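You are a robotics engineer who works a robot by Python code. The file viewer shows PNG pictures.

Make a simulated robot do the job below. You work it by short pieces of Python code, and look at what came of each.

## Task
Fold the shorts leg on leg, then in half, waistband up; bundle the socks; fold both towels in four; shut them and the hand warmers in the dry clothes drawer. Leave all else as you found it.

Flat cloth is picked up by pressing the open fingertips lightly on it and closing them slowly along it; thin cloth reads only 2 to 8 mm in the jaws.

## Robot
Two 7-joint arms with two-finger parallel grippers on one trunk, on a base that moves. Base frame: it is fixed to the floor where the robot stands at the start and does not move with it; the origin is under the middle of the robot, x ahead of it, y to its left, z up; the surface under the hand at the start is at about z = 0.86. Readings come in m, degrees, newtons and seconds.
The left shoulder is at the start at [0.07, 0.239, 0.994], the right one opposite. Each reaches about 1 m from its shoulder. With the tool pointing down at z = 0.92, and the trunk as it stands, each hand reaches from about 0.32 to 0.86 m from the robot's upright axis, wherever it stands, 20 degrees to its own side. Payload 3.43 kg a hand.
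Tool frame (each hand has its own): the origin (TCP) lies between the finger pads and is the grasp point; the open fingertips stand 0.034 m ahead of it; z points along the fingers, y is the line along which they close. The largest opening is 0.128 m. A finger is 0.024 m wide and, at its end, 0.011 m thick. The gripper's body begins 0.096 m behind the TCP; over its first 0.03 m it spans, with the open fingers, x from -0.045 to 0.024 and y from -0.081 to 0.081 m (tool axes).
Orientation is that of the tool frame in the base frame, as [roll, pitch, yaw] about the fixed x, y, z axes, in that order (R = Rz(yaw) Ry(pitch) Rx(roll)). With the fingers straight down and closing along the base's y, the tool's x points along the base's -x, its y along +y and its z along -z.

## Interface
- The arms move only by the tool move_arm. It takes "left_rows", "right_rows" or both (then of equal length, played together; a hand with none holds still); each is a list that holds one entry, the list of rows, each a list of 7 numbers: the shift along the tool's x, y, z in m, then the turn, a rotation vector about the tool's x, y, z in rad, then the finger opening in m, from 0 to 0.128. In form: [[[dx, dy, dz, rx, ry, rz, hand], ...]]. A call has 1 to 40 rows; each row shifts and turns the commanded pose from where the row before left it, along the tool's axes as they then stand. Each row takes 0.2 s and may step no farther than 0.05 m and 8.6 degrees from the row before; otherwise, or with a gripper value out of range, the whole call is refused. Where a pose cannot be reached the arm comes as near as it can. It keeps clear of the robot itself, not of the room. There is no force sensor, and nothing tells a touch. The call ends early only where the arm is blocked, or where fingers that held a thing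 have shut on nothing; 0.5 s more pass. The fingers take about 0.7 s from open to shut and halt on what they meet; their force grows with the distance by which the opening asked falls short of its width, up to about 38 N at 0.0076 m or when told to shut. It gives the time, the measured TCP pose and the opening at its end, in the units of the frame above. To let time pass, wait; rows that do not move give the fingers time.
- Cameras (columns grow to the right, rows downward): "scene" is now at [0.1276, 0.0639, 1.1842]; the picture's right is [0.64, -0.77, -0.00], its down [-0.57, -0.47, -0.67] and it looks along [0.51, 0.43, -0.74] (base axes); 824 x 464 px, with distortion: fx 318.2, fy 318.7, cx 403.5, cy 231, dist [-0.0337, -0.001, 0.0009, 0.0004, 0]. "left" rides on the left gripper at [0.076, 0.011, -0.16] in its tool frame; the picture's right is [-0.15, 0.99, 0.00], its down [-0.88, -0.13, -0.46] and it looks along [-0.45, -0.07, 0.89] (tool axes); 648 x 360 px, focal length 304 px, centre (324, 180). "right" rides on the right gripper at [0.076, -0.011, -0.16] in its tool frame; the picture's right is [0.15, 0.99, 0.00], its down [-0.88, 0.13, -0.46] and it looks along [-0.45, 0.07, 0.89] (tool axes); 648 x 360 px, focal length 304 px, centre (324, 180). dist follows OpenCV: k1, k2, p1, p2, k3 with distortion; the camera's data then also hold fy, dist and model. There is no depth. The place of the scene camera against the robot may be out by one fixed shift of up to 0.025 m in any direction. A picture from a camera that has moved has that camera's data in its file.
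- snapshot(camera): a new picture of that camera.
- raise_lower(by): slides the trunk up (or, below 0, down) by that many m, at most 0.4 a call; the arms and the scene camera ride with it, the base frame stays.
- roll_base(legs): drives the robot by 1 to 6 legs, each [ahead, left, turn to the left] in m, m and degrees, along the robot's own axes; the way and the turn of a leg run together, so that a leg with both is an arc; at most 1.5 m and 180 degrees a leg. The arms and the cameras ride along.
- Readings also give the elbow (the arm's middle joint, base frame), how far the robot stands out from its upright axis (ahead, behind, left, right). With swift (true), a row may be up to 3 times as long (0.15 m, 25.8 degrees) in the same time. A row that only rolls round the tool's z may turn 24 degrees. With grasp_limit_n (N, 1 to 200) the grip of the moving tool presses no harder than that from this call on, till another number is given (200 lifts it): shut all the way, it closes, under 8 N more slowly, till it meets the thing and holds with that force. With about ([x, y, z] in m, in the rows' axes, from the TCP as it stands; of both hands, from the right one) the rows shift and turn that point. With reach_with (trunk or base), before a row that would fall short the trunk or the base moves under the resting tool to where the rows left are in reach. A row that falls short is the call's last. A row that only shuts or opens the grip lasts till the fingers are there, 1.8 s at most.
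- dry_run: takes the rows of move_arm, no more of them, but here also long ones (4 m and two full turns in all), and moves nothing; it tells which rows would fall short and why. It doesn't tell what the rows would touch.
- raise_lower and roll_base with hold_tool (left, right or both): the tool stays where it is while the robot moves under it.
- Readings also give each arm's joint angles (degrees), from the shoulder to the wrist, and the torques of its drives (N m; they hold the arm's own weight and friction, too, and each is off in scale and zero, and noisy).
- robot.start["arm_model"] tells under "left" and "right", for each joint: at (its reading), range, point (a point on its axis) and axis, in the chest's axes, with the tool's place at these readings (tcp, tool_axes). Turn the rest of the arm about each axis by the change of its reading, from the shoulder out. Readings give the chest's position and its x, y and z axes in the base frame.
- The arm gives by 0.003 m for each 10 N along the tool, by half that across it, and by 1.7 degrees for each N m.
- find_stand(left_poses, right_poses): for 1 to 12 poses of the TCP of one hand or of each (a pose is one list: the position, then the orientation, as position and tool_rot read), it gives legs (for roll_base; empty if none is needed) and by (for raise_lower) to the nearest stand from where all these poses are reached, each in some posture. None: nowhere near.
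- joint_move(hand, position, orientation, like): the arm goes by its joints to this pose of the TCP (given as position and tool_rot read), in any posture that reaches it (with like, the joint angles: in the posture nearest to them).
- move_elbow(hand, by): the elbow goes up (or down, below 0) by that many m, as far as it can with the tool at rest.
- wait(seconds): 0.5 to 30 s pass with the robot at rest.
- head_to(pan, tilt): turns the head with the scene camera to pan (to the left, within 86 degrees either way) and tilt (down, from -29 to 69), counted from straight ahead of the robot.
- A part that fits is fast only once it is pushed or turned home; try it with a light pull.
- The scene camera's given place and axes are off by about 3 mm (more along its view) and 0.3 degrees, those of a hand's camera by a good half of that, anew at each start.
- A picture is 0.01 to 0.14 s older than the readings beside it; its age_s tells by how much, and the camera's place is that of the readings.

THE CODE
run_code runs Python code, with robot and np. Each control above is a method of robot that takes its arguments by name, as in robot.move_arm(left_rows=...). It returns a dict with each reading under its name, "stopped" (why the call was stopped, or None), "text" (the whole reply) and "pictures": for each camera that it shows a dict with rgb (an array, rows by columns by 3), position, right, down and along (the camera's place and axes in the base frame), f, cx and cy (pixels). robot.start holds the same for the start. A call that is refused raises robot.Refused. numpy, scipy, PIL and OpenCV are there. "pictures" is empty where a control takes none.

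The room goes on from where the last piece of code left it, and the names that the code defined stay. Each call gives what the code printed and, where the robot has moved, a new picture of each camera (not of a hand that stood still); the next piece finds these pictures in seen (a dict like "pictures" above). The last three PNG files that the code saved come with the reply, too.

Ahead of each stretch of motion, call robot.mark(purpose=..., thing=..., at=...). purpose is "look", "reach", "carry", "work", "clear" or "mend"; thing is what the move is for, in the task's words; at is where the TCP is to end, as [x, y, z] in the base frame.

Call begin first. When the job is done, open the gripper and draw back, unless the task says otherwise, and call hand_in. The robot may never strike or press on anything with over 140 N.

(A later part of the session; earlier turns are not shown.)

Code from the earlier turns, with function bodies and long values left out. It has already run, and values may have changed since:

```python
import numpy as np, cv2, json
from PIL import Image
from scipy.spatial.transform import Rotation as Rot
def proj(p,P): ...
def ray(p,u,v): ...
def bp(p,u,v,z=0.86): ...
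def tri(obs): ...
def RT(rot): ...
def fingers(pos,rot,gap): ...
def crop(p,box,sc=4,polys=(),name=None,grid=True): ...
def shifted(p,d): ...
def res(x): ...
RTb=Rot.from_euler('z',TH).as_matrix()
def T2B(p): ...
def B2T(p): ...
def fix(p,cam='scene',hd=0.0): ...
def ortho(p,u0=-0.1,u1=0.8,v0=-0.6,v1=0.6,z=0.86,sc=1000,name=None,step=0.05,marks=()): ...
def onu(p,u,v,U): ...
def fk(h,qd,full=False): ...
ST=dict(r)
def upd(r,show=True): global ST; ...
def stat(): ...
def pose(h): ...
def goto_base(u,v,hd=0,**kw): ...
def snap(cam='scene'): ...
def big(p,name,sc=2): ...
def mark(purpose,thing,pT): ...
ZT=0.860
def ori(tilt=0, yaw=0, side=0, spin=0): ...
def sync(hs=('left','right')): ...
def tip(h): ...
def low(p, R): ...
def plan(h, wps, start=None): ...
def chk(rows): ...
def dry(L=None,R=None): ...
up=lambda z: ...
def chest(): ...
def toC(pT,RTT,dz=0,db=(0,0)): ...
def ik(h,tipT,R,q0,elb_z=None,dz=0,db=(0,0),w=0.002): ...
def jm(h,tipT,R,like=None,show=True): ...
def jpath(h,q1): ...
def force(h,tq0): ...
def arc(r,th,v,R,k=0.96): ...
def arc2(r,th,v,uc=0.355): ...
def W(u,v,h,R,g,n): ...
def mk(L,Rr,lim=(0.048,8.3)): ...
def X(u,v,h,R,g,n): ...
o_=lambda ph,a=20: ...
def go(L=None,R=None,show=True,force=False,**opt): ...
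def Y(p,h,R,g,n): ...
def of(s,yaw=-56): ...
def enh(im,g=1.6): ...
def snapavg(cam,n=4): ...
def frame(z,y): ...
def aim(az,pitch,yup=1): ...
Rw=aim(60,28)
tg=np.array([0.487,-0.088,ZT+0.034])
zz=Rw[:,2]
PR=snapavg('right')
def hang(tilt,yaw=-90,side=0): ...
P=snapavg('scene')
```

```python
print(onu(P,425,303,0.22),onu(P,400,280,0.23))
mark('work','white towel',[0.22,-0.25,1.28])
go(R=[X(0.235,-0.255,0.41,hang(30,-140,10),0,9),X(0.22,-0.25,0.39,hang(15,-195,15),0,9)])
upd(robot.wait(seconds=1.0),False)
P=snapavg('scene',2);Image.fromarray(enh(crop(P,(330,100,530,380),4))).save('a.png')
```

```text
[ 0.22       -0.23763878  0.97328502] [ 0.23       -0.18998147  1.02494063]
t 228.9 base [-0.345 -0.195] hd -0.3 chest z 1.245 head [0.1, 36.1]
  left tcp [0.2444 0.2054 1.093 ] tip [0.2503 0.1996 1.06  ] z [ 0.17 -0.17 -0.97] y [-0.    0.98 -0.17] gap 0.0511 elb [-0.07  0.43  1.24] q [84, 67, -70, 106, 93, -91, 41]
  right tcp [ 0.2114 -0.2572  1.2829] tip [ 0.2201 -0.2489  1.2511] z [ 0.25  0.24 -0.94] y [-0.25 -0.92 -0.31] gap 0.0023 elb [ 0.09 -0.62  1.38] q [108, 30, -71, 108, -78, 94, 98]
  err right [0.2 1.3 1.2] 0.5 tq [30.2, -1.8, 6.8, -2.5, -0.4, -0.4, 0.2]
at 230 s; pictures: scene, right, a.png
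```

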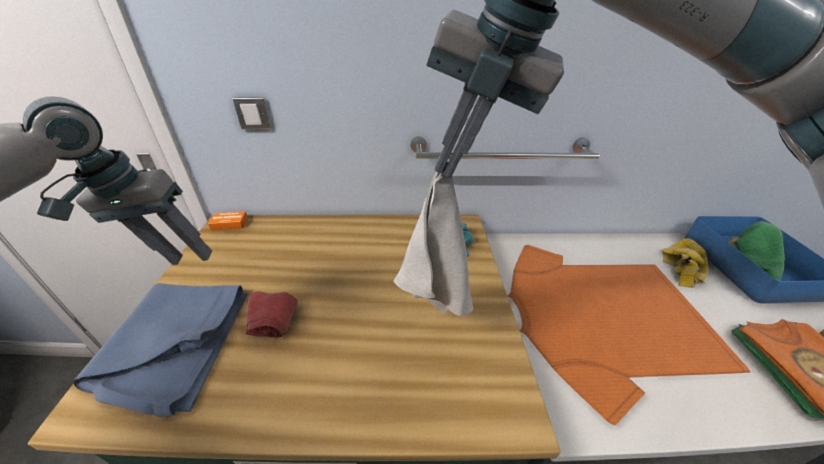

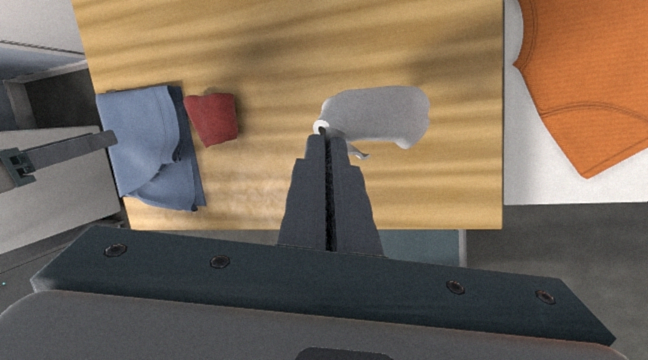

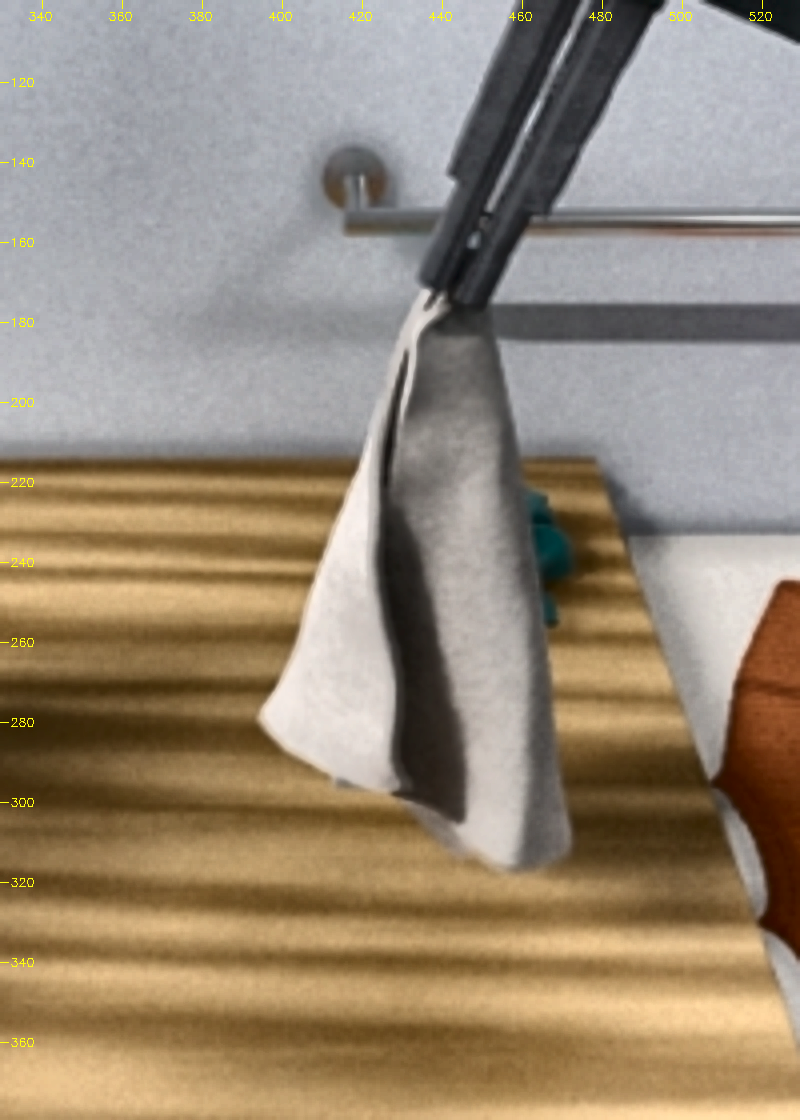

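```python
P=snap();PR=snap('right');PL=snap('left')
crop(P,(370,160,500,330),6,name='a.png');crop(PR,(290,70,450,190),7,name='b.png');big(PL,'c.png')
```

```text
at 233 s; pictures: a.png, b.png, c.png
```

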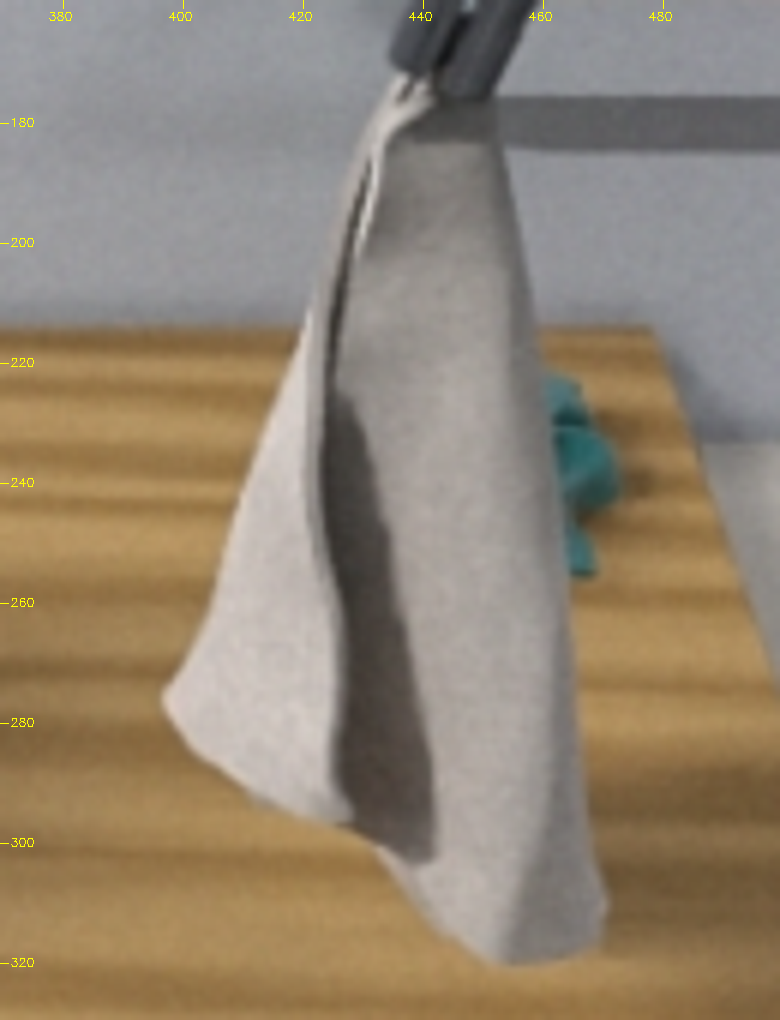

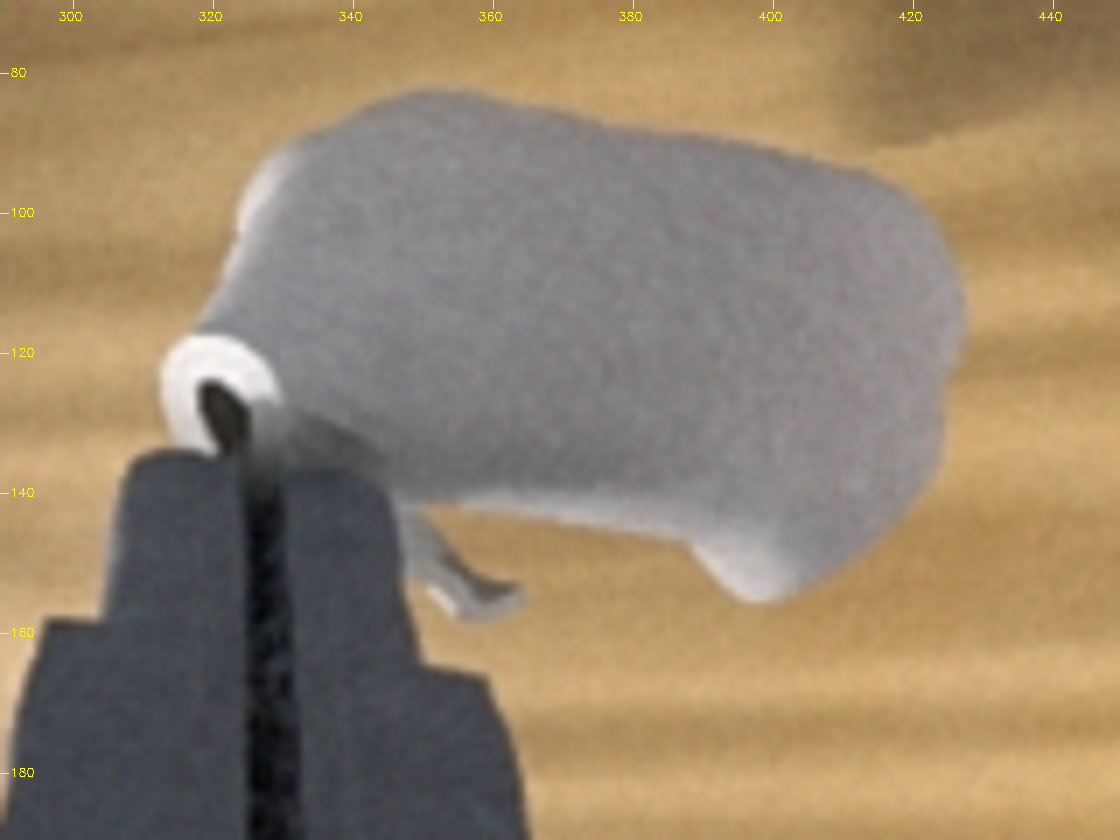

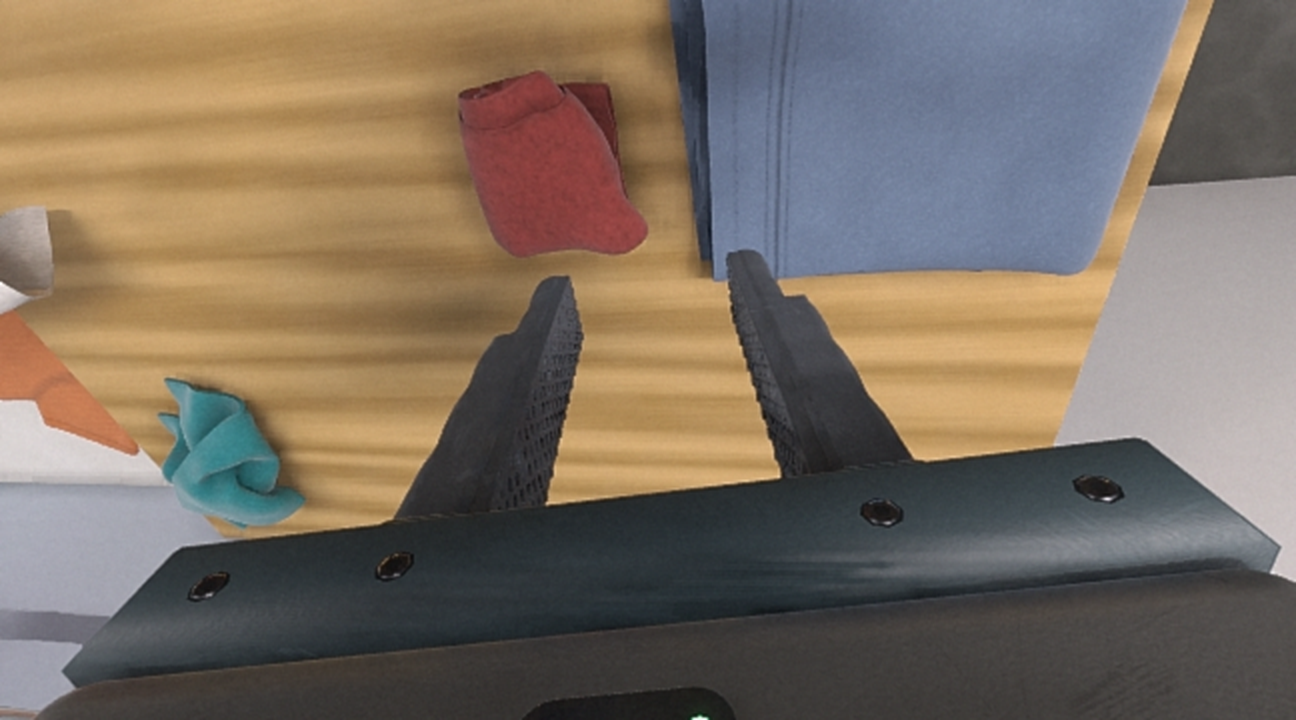

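```python
X_,e=tri([(P,428,296),(PR,364,154)]);cB=B2T(X_);print(cB,e,np.linalg.norm(cB-tip('right')))
RL1=frame([np.cos(np.radians(-25)),np.sin(np.radians(-25)),-0.1],[0,-1,0]);print(RL1[:,0])
print(ik('left',[0.2,-0.15,1.0],RL1,ST['left_joint angles'],-0.1))
RL2=frame(RL1[:,2],[0,1,0]);print(ik('left',[0.2,-0.15,1.0],RL2,ST['left_joint angles'],-0.1))
```

```text
[ 0.1836281  -0.23811423  1.03310375] [array([-0.2, -0. ]), array([0.3, 0.1])] 0.2202457078915868
[0.10967221 0.         0.99396781]
(array([  77.,   32., -127.,  141.,  144.,   93.,  109.]), np.float64(0.0), array([0.09, 0.25, 1.14]))
(array([  77.,   32., -127.,  141.,  -36.,  -93.,  109.]), np.float64(0.0), array([0.09, 0.25, 1.14]))
at 233 s; pictures: none, as the robot has not moved
```

```python
def lev(az,pitch,xup):
    a,p=np.radians([az,pitch]);z=np.array([np.cos(a)*np.cos(p),np.sin(a)*np.cos(p),-np.sin(p)]);y=np.cross(z,[0,0,xup]);return frame(z,y)
for xup,yw in((1,90),(-1,-90)):
    qq=ST['left_joint angles'];print('xup',xup,lev(-25,5,xup)[:,0].round(2))
    for t_,R_ in[([0.26,-0.2,1.03],lev(-25,5,xup)),([0.34,-0.235,1.03],lev(-25,5,xup)),([0.3,-0.22,1.12],hang(30,yw,-20*xup)),([0.4,-0.23,0.98],hang(20,yw)),([0.26,-0.23,0.89],hang(55,yw))]:
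        o=ik('left',t_,R_,qq,-0.1);qq=o[0];print(o)
def side(roll,lean=25,down=15):
    # right hand pointing to +v, leaning to +u; roll: 0 = cloth hangs down (tool x down), 90 = cloth runs to +u
    R=lev(90-lean,down,-1);return Rot.from_euler('y',-roll,degrees=True).as_matrix()@R
qq=ST['right_joint angles']
for t_,R_ in[([0.38,-0.25,1.25],hang(15,-255,15)),([0.3,-0.45,1.12],side(0,0,20)),([0.4,-0.45,0.98],side(0,0,20)),([0.26,-0.45,0.89],side(75,0,20))]:
    o=ik('right',t_,R_,qq,-0.05);qq=o[0];print(R_[:,2].round(2),R_[:,0].round(2),o)
```

```text
xup 1 [ 0.08 -0.04  1.  ]
(array([  77.,   29., -114.,  134.,  154.,   85.,  102.]), np.float64(0.0), array([0.1 , 0.23, 1.14]))
(array([  76.,   26., -107.,  120.,  159.,   73.,  102.]), np.float64(0.0), array([0.12, 0.2 , 1.14]))
(array([ 143.,    4., -145.,  108.,  119.,  -18.,  170.]), np.float64(0.0127), array([0.01, 0.06, 1.57]))
(array([ 75.,   5., -66.,  77.,  51., -99., 152.]), np.float64(0.0), array([0.15, 0.05, 1.14]))
(array([  49.,   11.,  -81.,  117.,   -5., -105.,  170.]), np.float64(0.0), array([0.05, 0.1 , 0.97]))
xup -1 [-0.08  0.04 -1.  ]
(array([  77.,   29., -114.,  134.,  -26.,  -85.,  102.]), np.float64(0.0), array([0.11, 0.23, 1.14]))
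(array([  76.,   26., -107.,  120.,  -21.,  -73.,  102.]), np.float64(0.0), array([0.12, 0.2 , 1.14]))
(array([  98.,    3.,  -85.,   96.,   67., -113.,  -10.]), np.float64(0.0001), array([0.15, 0.04, 1.31]))
(array([ 74.,   5., -66.,  77.,  51., -99., -29.]), np.float64(0.0), array([0.15, 0.05, 1.14]))
(array([  78.,    8., -112.,  117.,   18., -101.,   27.]), np.float64(0.0), array([0.15, 0.08, 1.14]))
[ 0.26  0.25 -0.93] [ 0.25 -0.95 -0.19] (array([  91.,   13.,  -45.,   76., -108.,  113.,  131.]), np.float64(0.0), array([ 0.15, -0.51,  1.27]))
[ 0.    0.94 -0.34] [-0.   -0.34 -0.94] (array([ 76.,  59., -73.,  79., -30.,  74., 100.]), np.float64(0.0), array([-0.03, -0.78,  1.19]))
[ 0.    0.94 -0.34] [-0.   -0.34 -0.94] (array([  84.,   36., -120.,   38.,    5.,   84.,   67.]), np.float64(0.0), array([ 0.09, -0.66,  1.19]))
[ 0.33  0.94 -0.09] [ 0.91 -0.34 -0.24] (array([  85.,   54., -142.,   84.,   45.,   61.,  -51.]), np.float64(0.0), array([-0.01, -0.77,  1.19]))
at 233 s; pictures: none, as the robot has not moved
```

```python
RLg=lev(5,0,-1)
mark('reach','white towel',[0.22,-0.2,1.04])
go(L=[X(0.2,0.05,0.2,hang(40,-45,-10),0.045,8),X(0.25,-0.205,0.185,RLg,0.04,12)],R=[X(0.30,-0.24,0.39,hang(15,-215,15),0,8),X(0.37,-0.23,0.39,hang(15,-235,15),0,12)])
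upd(robot.wait(seconds=2),False)
P=snap();PR=snap('right');PL=snap('left')
crop(P,(340,140,500,310),6,name='a.png');crop(PR,(270,70,450,200),6,name='b.png');big(PL,'c.png')
```

```text
Traceback (most recent call last):
  File "code63", line 4, in <module>
    go(L=[X(0.2,0.05,0.2,hang(40,-45,-10),0.045,8),X(0.25,-0.205,0.185,RLg,0.04,12)],R=[X(0.30,-0.24,0.39,hang(15,-215,15),0,8),X(0.37,-0.23,0.39,hang(15,-235,15),0,12)])
    ~~^^^^^^^^^^^^^^^^^^^^^^^^^^^^^^^^^^^^^^^^^^^^^^^^^^^^^^^^^^^^^^^^^^^^^^^^^^^^^^^^^^^^^^^^^^^^^^^^^^^^^^^^^^^^^^^^^^^^^^^^^^^^^^^^^^^^^^^^^^^^^^^^^^^^^^^^^^^^^^^^^^^^
  File "code38", line 6, in go
    if 'short' in r['text']: raise RuntimeError(r['text'])
                             ^^^^^^^^^^^^^^^^^^^^^^^^^^^^^
RuntimeError: left hand would fall short: row 8, 9, 10, 11, 12, 13, 14, 15, 16, 17, 18, 19, 20 (row 8: joint 4 at its end (1 is at the shoulder); short by 0.01 m and 3.0 degrees; another posture of the arm reaches the last pose; with reach_with the robot looks for a place from which the rows are in reach)
at 233 s; pictures: scene
```

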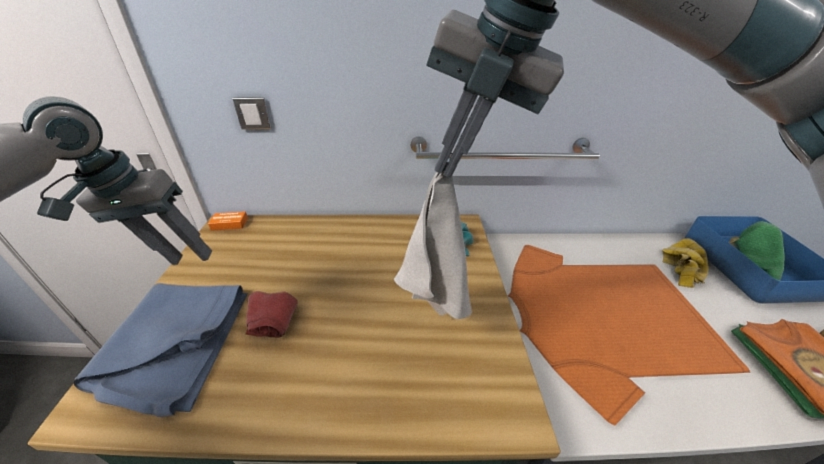

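```python
go(L=[X(0.30,-0.05,0.19,ori(45,0,0),0.045,9),X(0.26,-0.205,0.185,RLg,0.04,9)],R=[X(0.31,-0.245,0.39,hang(15,-215,15),0,9),X(0.38,-0.23,0.39,hang(15,-235,15),0,9)])
upd(robot.wait(seconds=2),False)
P=snap();PR=snap('right');PL=snap('left')
crop(P,(340,140,500,310),6,name='a.png');crop(PR,(270,70,450,200),6,name='b.png');big(PL,'c.png')
```

```text
t 239.3 base [-0.345 -0.195] hd -0.3 chest z 1.2444 head [0.1, 36.1]
  left tcp [ 0.2268 -0.2093  1.0456] tip [ 0.2607 -0.2064  1.0456] z [ 1.    0.09 -0.  ] y [-0.09  1.   -0.  ] gap 0.0391 elb [ 0.1  -0.14  1.35] q [110, -23, -146, 124, 38, -116, 169]
  right tcp [ 0.3714 -0.237   1.2822] tip [ 0.3801 -0.2284  1.2505] z [ 0.26  0.25 -0.93] y [-0.79 -0.5  -0.35] gap 0.0023 elb [ 0.12 -0.55  1.38] q [107, 20, -77, 75, -84, 91, 115]
  err left [ 0.7 -1.3  0.6] 0.1 tq [28.5, 3.6, 1.2, 0.2, -0.1, -1.8, -0.1]
  err right [0.2 1.5 0.5] 0.3 tq [37.0, 0.0, 6.8, -1.2, 0.0, -0.6, 0.2]
at 242 s; pictures: scene, right, left, a.png, b.png, c.png
```

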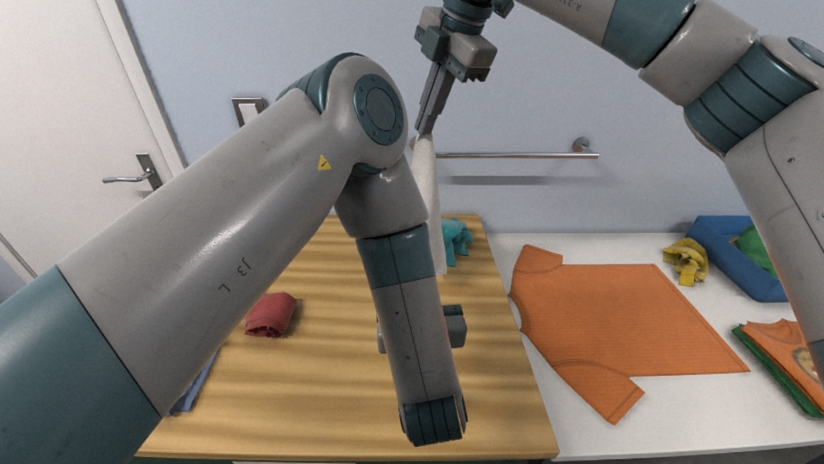

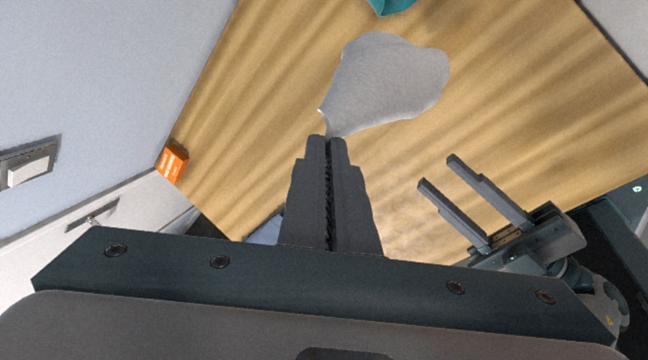

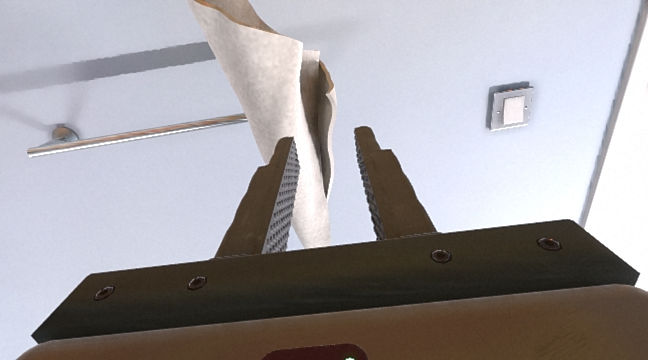

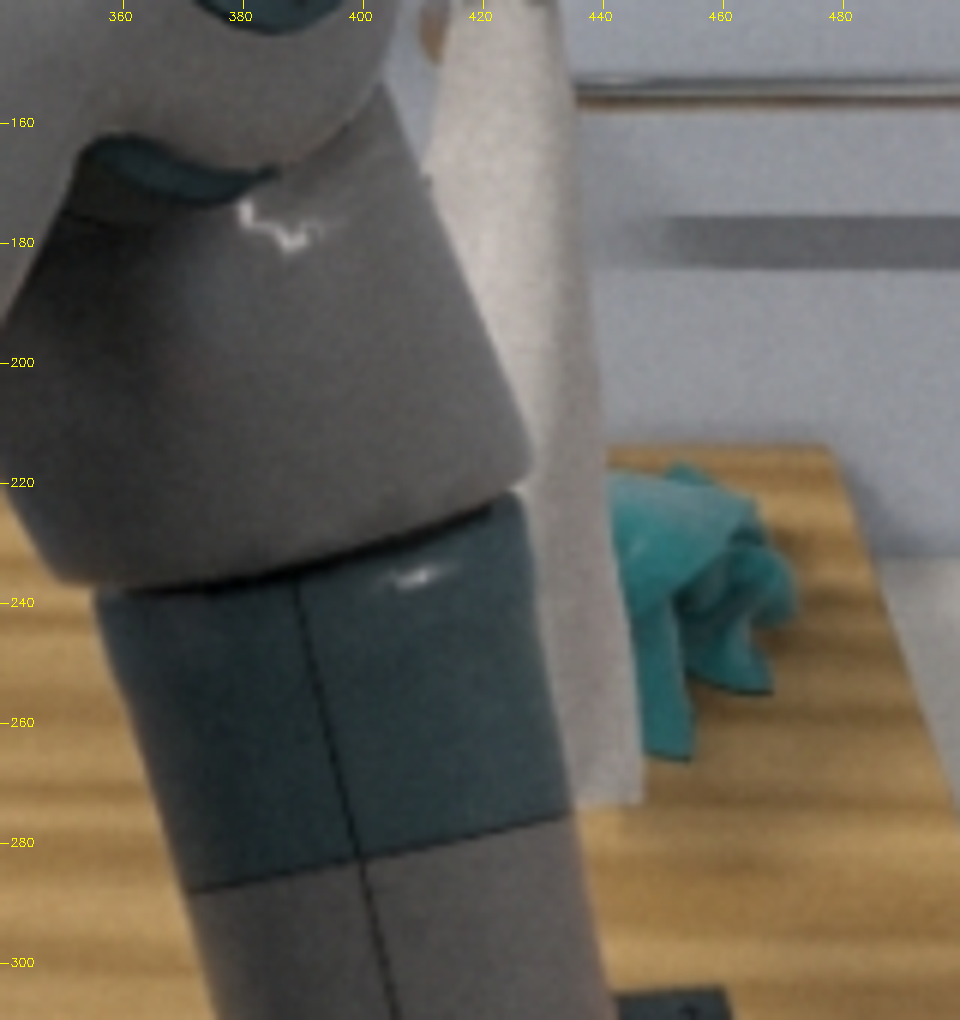

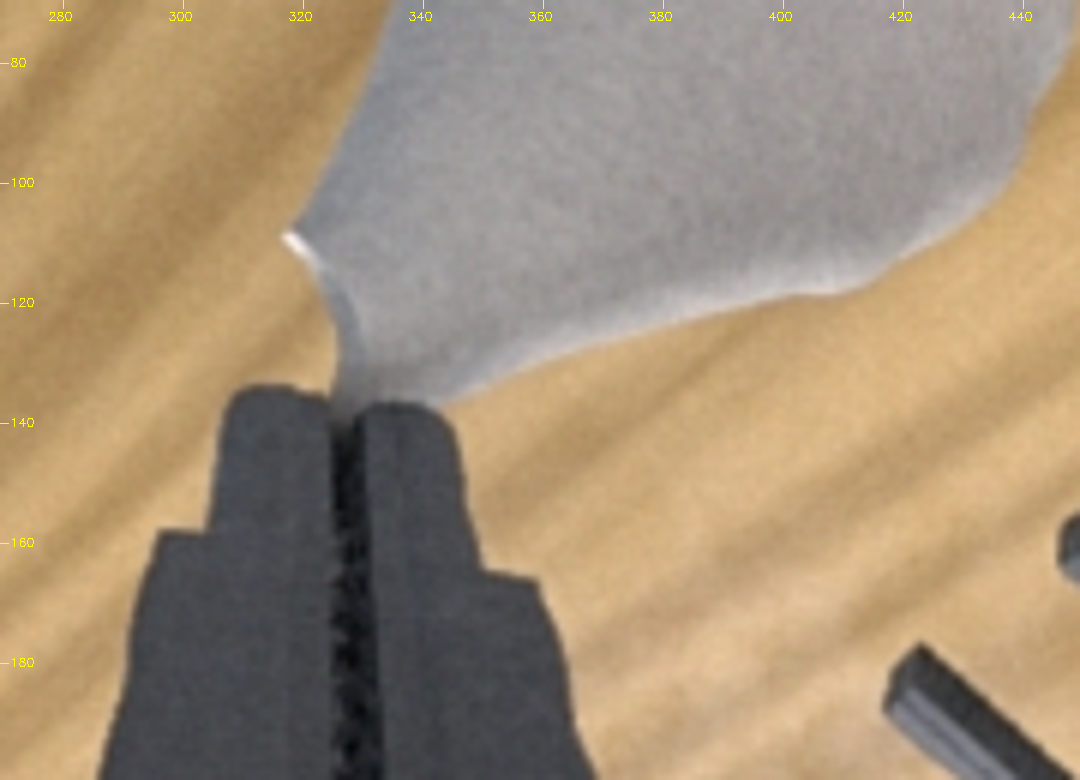

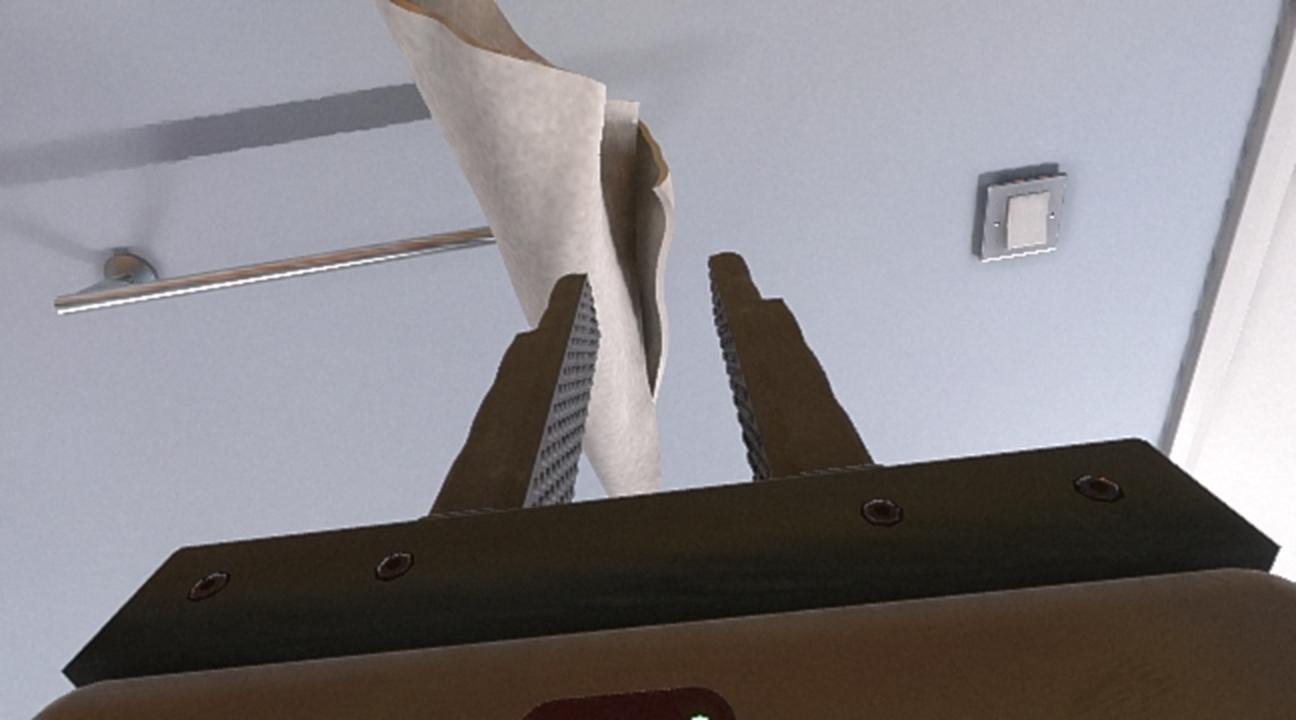

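```python
def onsphere(p,u,v,c,r):
    d=ray(p,u,v)@RTb;o=B2T(p['position']);b=(o-c)@d;disc=b*b-((o-c)@(o-c)-r*r)
    return [(o+d*(-b+s_*np.sqrt(max(disc,0)))).round(4) for s_ in(-1,1)]
for i in range(3):
    PL=snap('left');im=crop(PL,(280,30,380,150),5)
    ims=im if i==0 else np.hstack([ims,im])
Image.fromarray(ims).save('a.png')
for r_ in(0.215,0.22,0.225):print(onsphere(PL,326,94,tip('right'),r_))
print(onu(PL,326,94,0.36),onu(PL,320,60,0.42),onu(PL,300,42,0.36))
```

```text
[array([ 0.4194, -0.19  ,  1.0402]), array([ 0.4194, -0.19  ,  1.0402])]
[array([ 0.385 , -0.1922,  1.0333]), array([ 0.4538, -0.1879,  1.0471])]
[array([ 0.3618, -0.1936,  1.0287]), array([ 0.477 , -0.1865,  1.0517])]
[ 0.36       -0.19372903  1.02834479] [ 0.42       -0.19132677  1.00344272] [ 0.36       -0.2099624   0.98051049]
at 243 s; pictures: a.png
```

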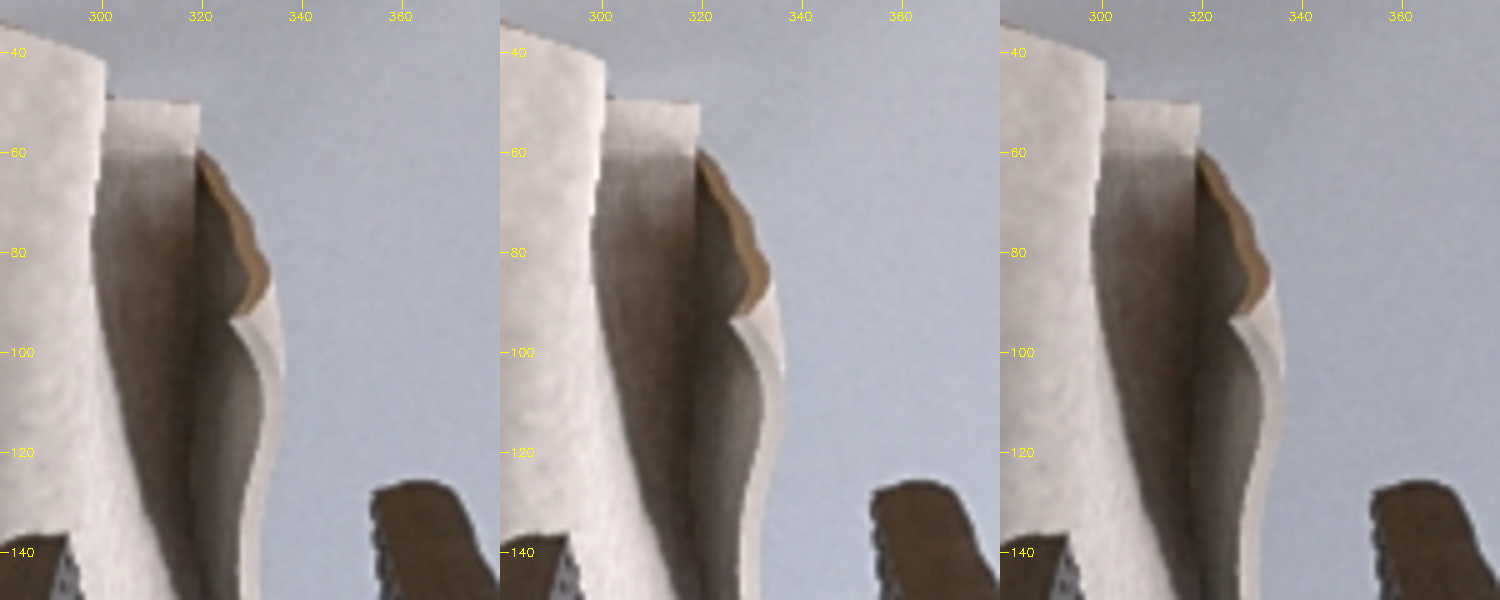

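```python
PL0=PL
RLg=lev(0,0,-1)
go(L=[X(0.33,-0.191,0.18,RLg,0.028,5)])
PL=snap('left');P=snap();crop(PL,(270,50,390,190),7,name='a.png')
```

```text
t 244.5 base [-0.345 -0.195] hd -0.3 chest z 1.2447 head [0.1, 36.1]
  left tcp [ 0.2965 -0.1919  1.0397] tip [ 0.3305 -0.1919  1.0398] z [1. 0. 0.] y [-0.  1.  0.] gap 0.0269 elb [ 0.14 -0.03  1.32] q [104, -7, -144, 118, 15, -111, 151]
  right tcp [ 0.3714 -0.237   1.2817] tip [ 0.3801 -0.2284  1.25  ] z [ 0.26  0.25 -0.93] y [-0.79 -0.5  -0.35] gap 0.0023 elb [ 0.12 -0.55  1.38] q [107, 20, -77, 75, -84, 91, 115]
  err left [ 0.5 -0.9 -0.3] 0.2 tq [32.2, 1.0, 2.6, -0.3, -0.4, -1.6, -0.0]
at 245 s; pictures: scene, left, a.png
```

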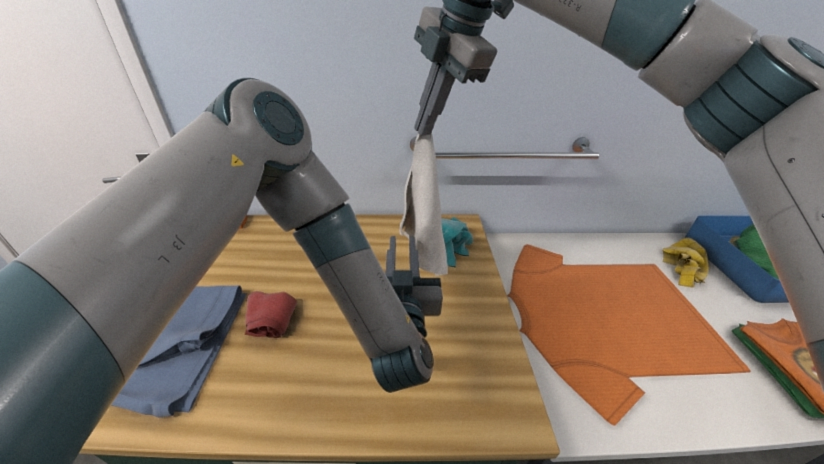

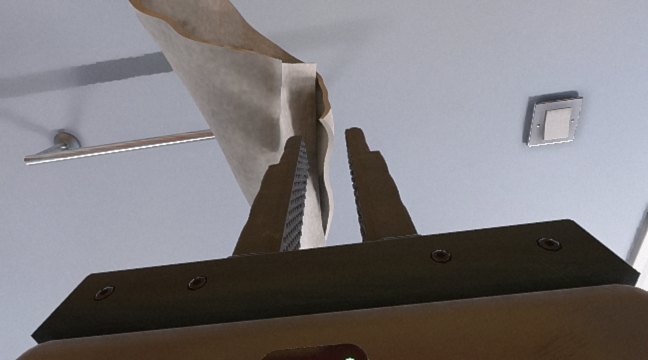

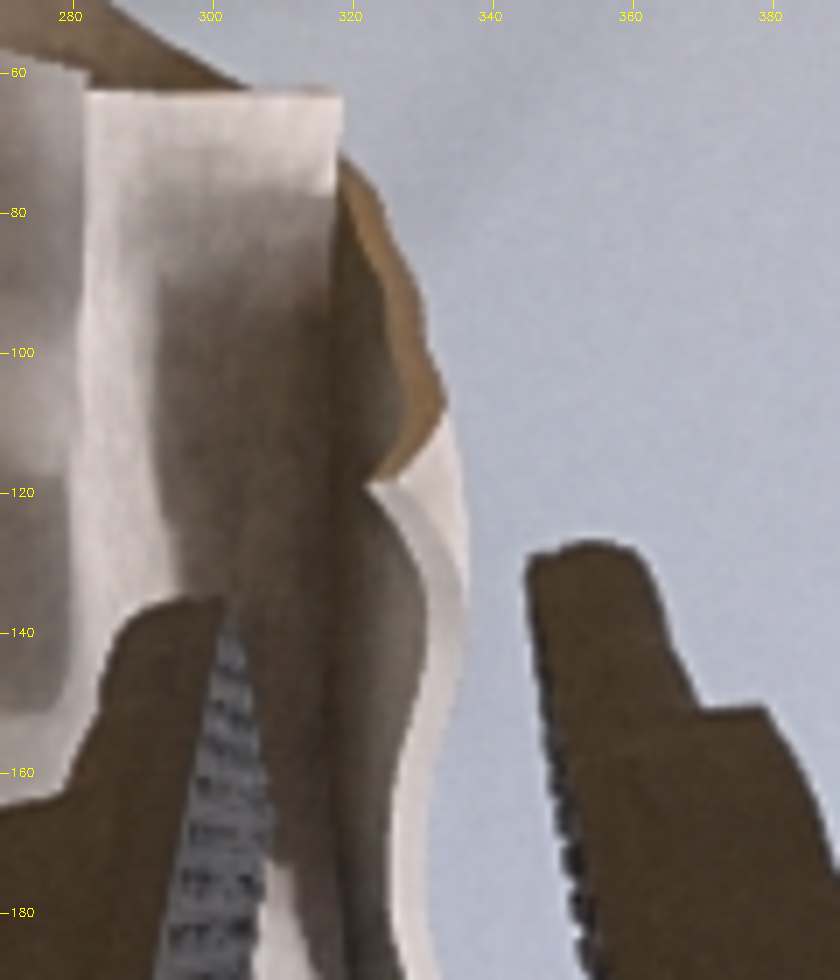

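```python
X_,e=tri([(PL0,326,93.5),(PL,323,119)]);cB=B2T(X_);print(cB,e,proj(P,X_))
crop(P,(380,190,460,280),10,name='a.png')
if abs(cB[0]-0.36)<0.025:
    tg=cB+[0.024,0.004,0.011]
    mark('reach','white towel',tg-[0.034,0,0])
    go(L=[(tg,RLg,0.028,4),(tg,RLg,0.014,1),(tg,RLg,0,1)])
```

```text
[ 0.38668513 -0.19186467  1.0333499 ] [array([0.1, 0.1]), array([-0.2, -0.2])] [400.31085695 226.57789226]
at 245 s; pictures: a.png
```

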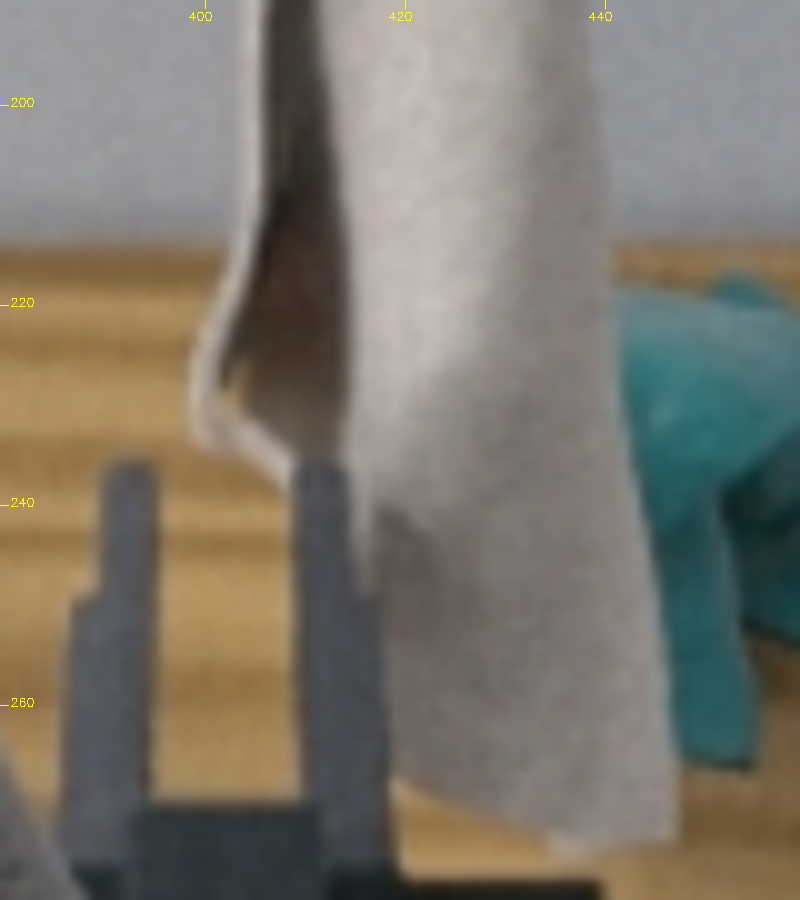

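```python
X_,e=tri([(P,402,234),(PL,323,119),(PL0,326,93.5)]);cB=B2T(X_);print(cB,e)
tg=cB+[0.026,0.004,0.011]
mark('reach','white towel',tg-[0.034,0,0])
go(L=[(tg,RLg,0.028,4),(tg,RLg,0.014,1),(tg,RLg,0,1)])
PL=snap('left');crop(PL,(250,50,400,210),6,name='a.png')
```

```text
[ 0.36623543 -0.19324794  1.02838069] [array([-1.1, -0.1]), array([-3. ,  1.3]), array([-0.1, -0.8])]
t 246.8 base [-0.345 -0.195] hd -0.3 chest z 1.2463 head [0.1, 36.1]
  left tcp [ 0.3583 -0.1902  1.0393] tip [ 0.3923 -0.1901  1.0393] z [ 1.  0. -0.] y [-0.  1.  0.] gap 0.003 elb [0.16 0.05 1.28] q [98, 3, -135, 110, 4, -102, 136]
  right tcp [ 0.3713 -0.2365  1.2815] tip [ 0.3801 -0.228   1.2498] z [ 0.26  0.25 -0.93] y [-0.79 -0.5  -0.35] gap 0.0023 elb [ 0.12 -0.55  1.38] q [107, 20, -77, 76, -84, 91, 115]
  err left [ 0.1 -0.9 -0.1] 0.1 tq [35.5, 0.9, 4.4, -0.6, -0.5, -1.1, -0.1]
at 247 s; pictures: scene, left, a.png
```

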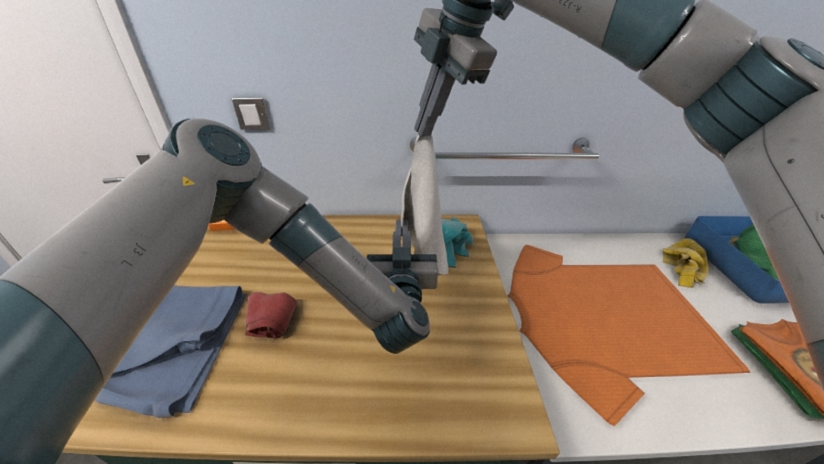

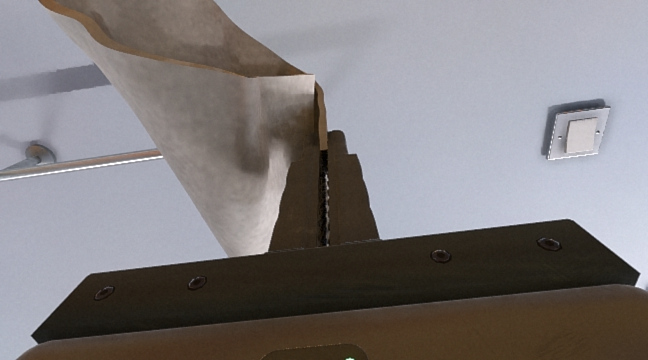

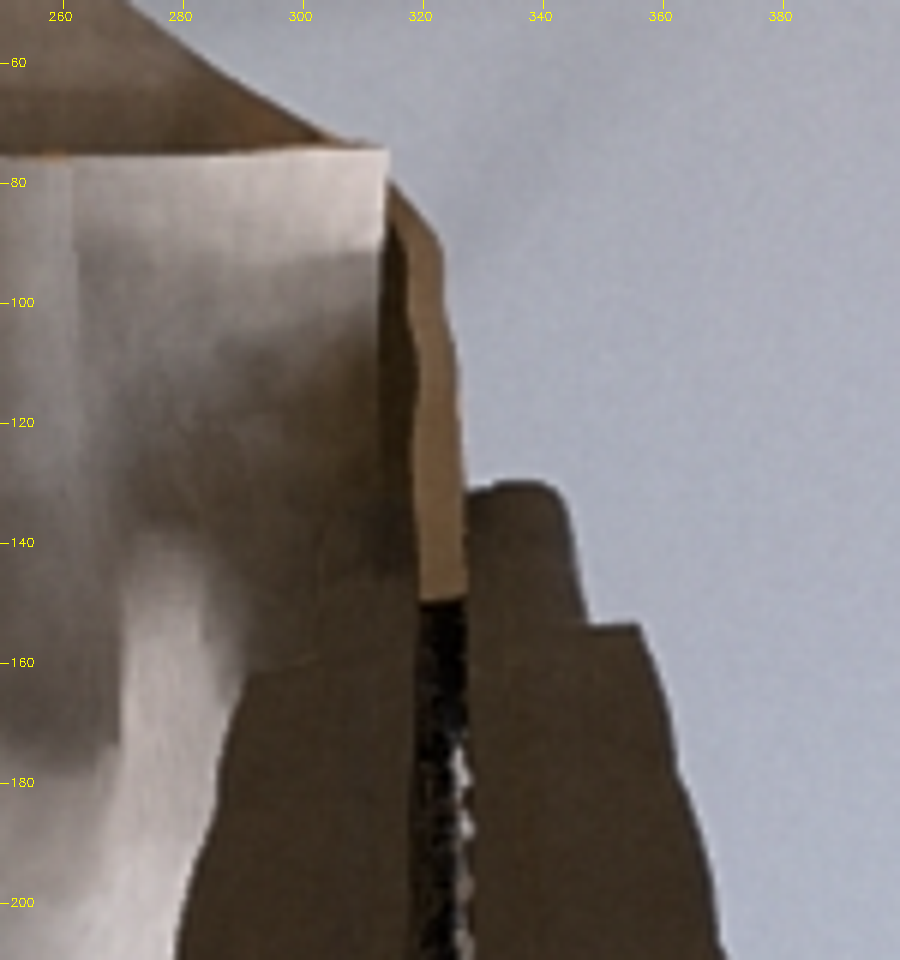

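```python
Hh=hang(25,-90)
mark('work','white towel',[0.32,-0.22,1.2])
go(L=[X(0.37,-0.185,0.225,hang(58,-40,0),0,9),X(0.33,-0.21,0.30,Hh,0,9)],R=[X(0.355,-0.335,0.35,hang(20,-160,8),0,9),X(0.33,-0.428,0.30,Hh,0,9)])
P=snap();big(P,'a.png')
```

```text
t 251.7 base [-0.345 -0.195] hd -0.3 chest z 1.2442 head [0.1, 36.1]
  left tcp [ 0.3165 -0.2106  1.191 ] tip [ 0.3308 -0.2107  1.1602] z [ 0.42 -0.   -0.91] y [0.91 0.   0.42] gap 0.003 elb [0.07 0.08 1.5 ] q [129, 9, -119, 95, 103, -63, -11]
  right tcp [ 0.3155 -0.4261  1.191 ] tip [ 0.3299 -0.4261  1.1602] z [ 0.42  0.   -0.91] y [0.91 0.   0.42] gap 0.0023 elb [ 0.04 -0.71  1.33] q [104, 44, -84, 108, -98, 91, -28]
  err left [ 0.9 -0.6  0.2] 0.1 tq [33.2, 2.1, 5.2, -4.4, -0.2, 0.2, -0.2]
  err right [-0.1  1.9  0.2] 0.1 tq [31.8, -2.5, 7.3, -1.9, -0.5, -0.4, 0.2]
at 252 s; pictures: scene, right, left, a.png
```

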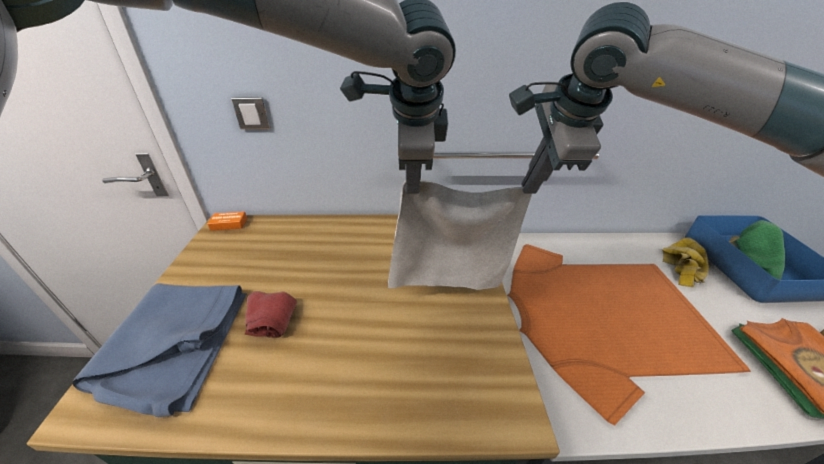

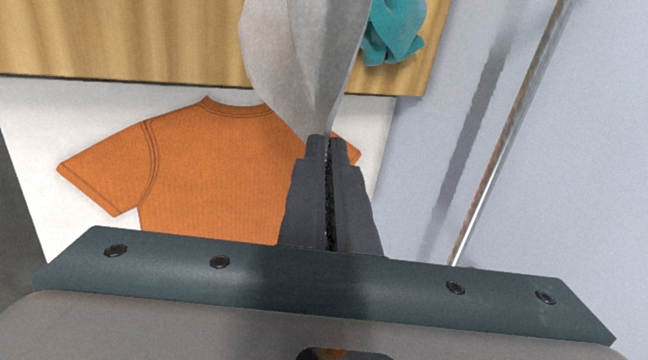

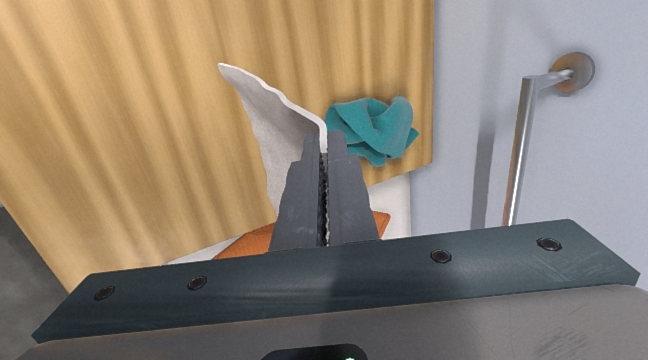

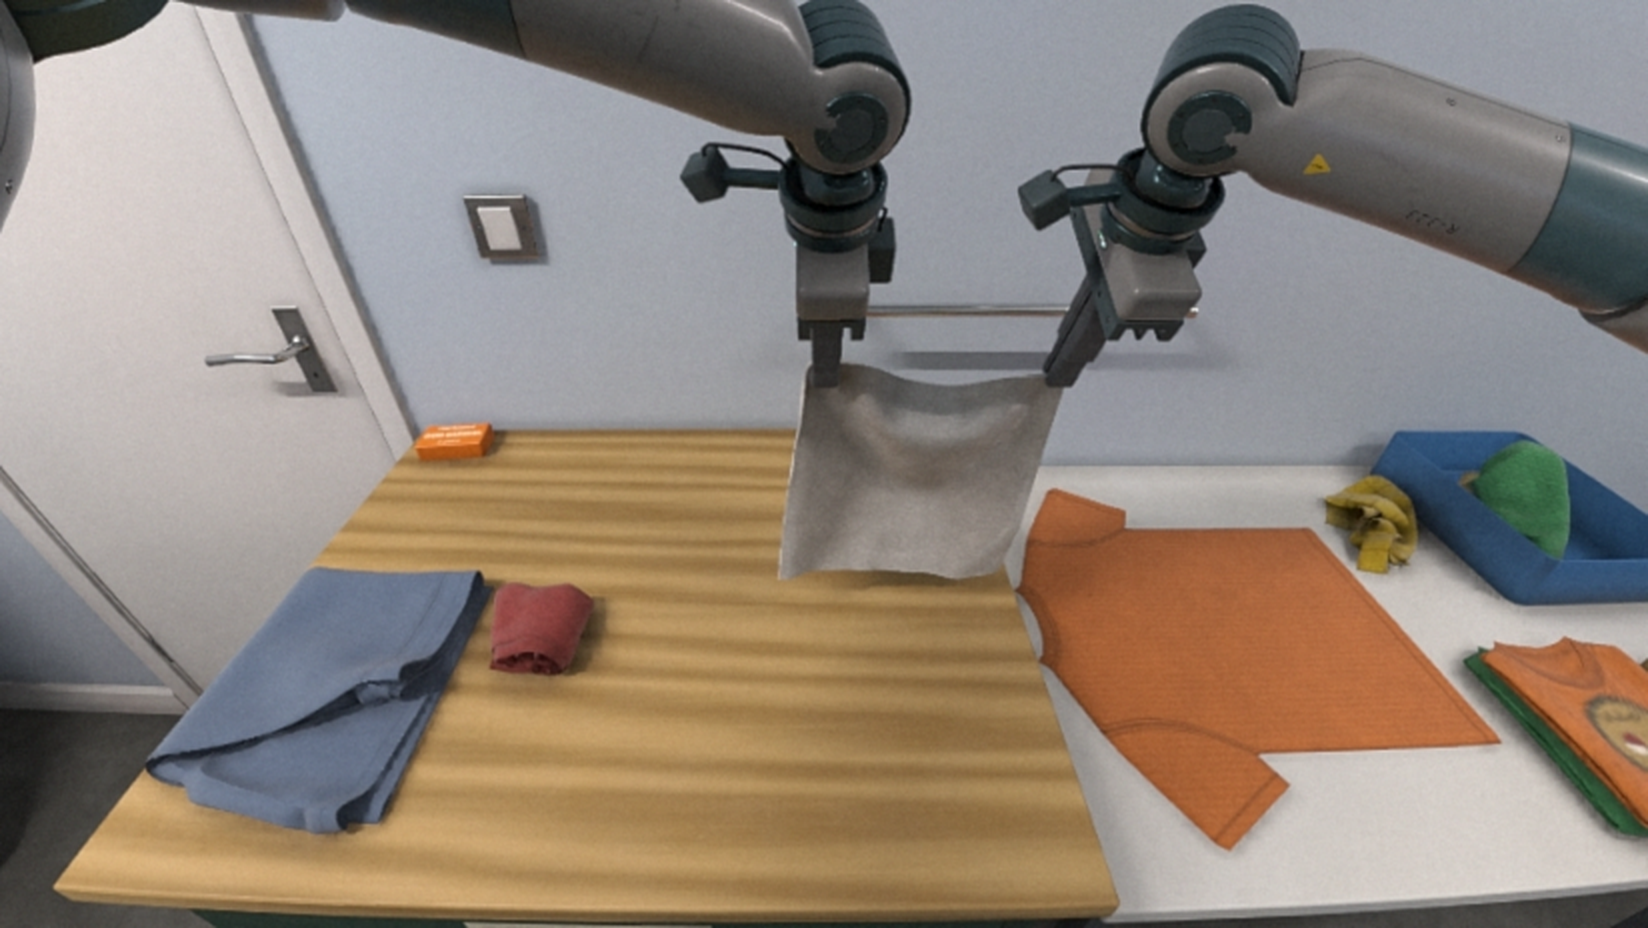

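```python
P=snap();PL=snap('left');PR=snap('right')
crop(P,(375,165,545,305),7,name='a.png');crop(PR,(210,0,400,170),5,name='b.png');crop(PL,(200,40,380,250),4,name='c.png')
X_,e=tri([(P,389,289),(PL,219,64)]);print(B2T(X_),e)
print(onu(P,500,286,0.33),onu(P,403,185,0.32))
```

```text
[ 0.30786602 -0.16336165  0.91740789] [array([-1.5,  0.2]), array([1.2, 2.7])]
[ 0.33       -0.42356166  0.9033113 ] [ 0.32       -0.19852595  1.17196365]
at 254 s; pictures: a.png, b.png, c.png
```

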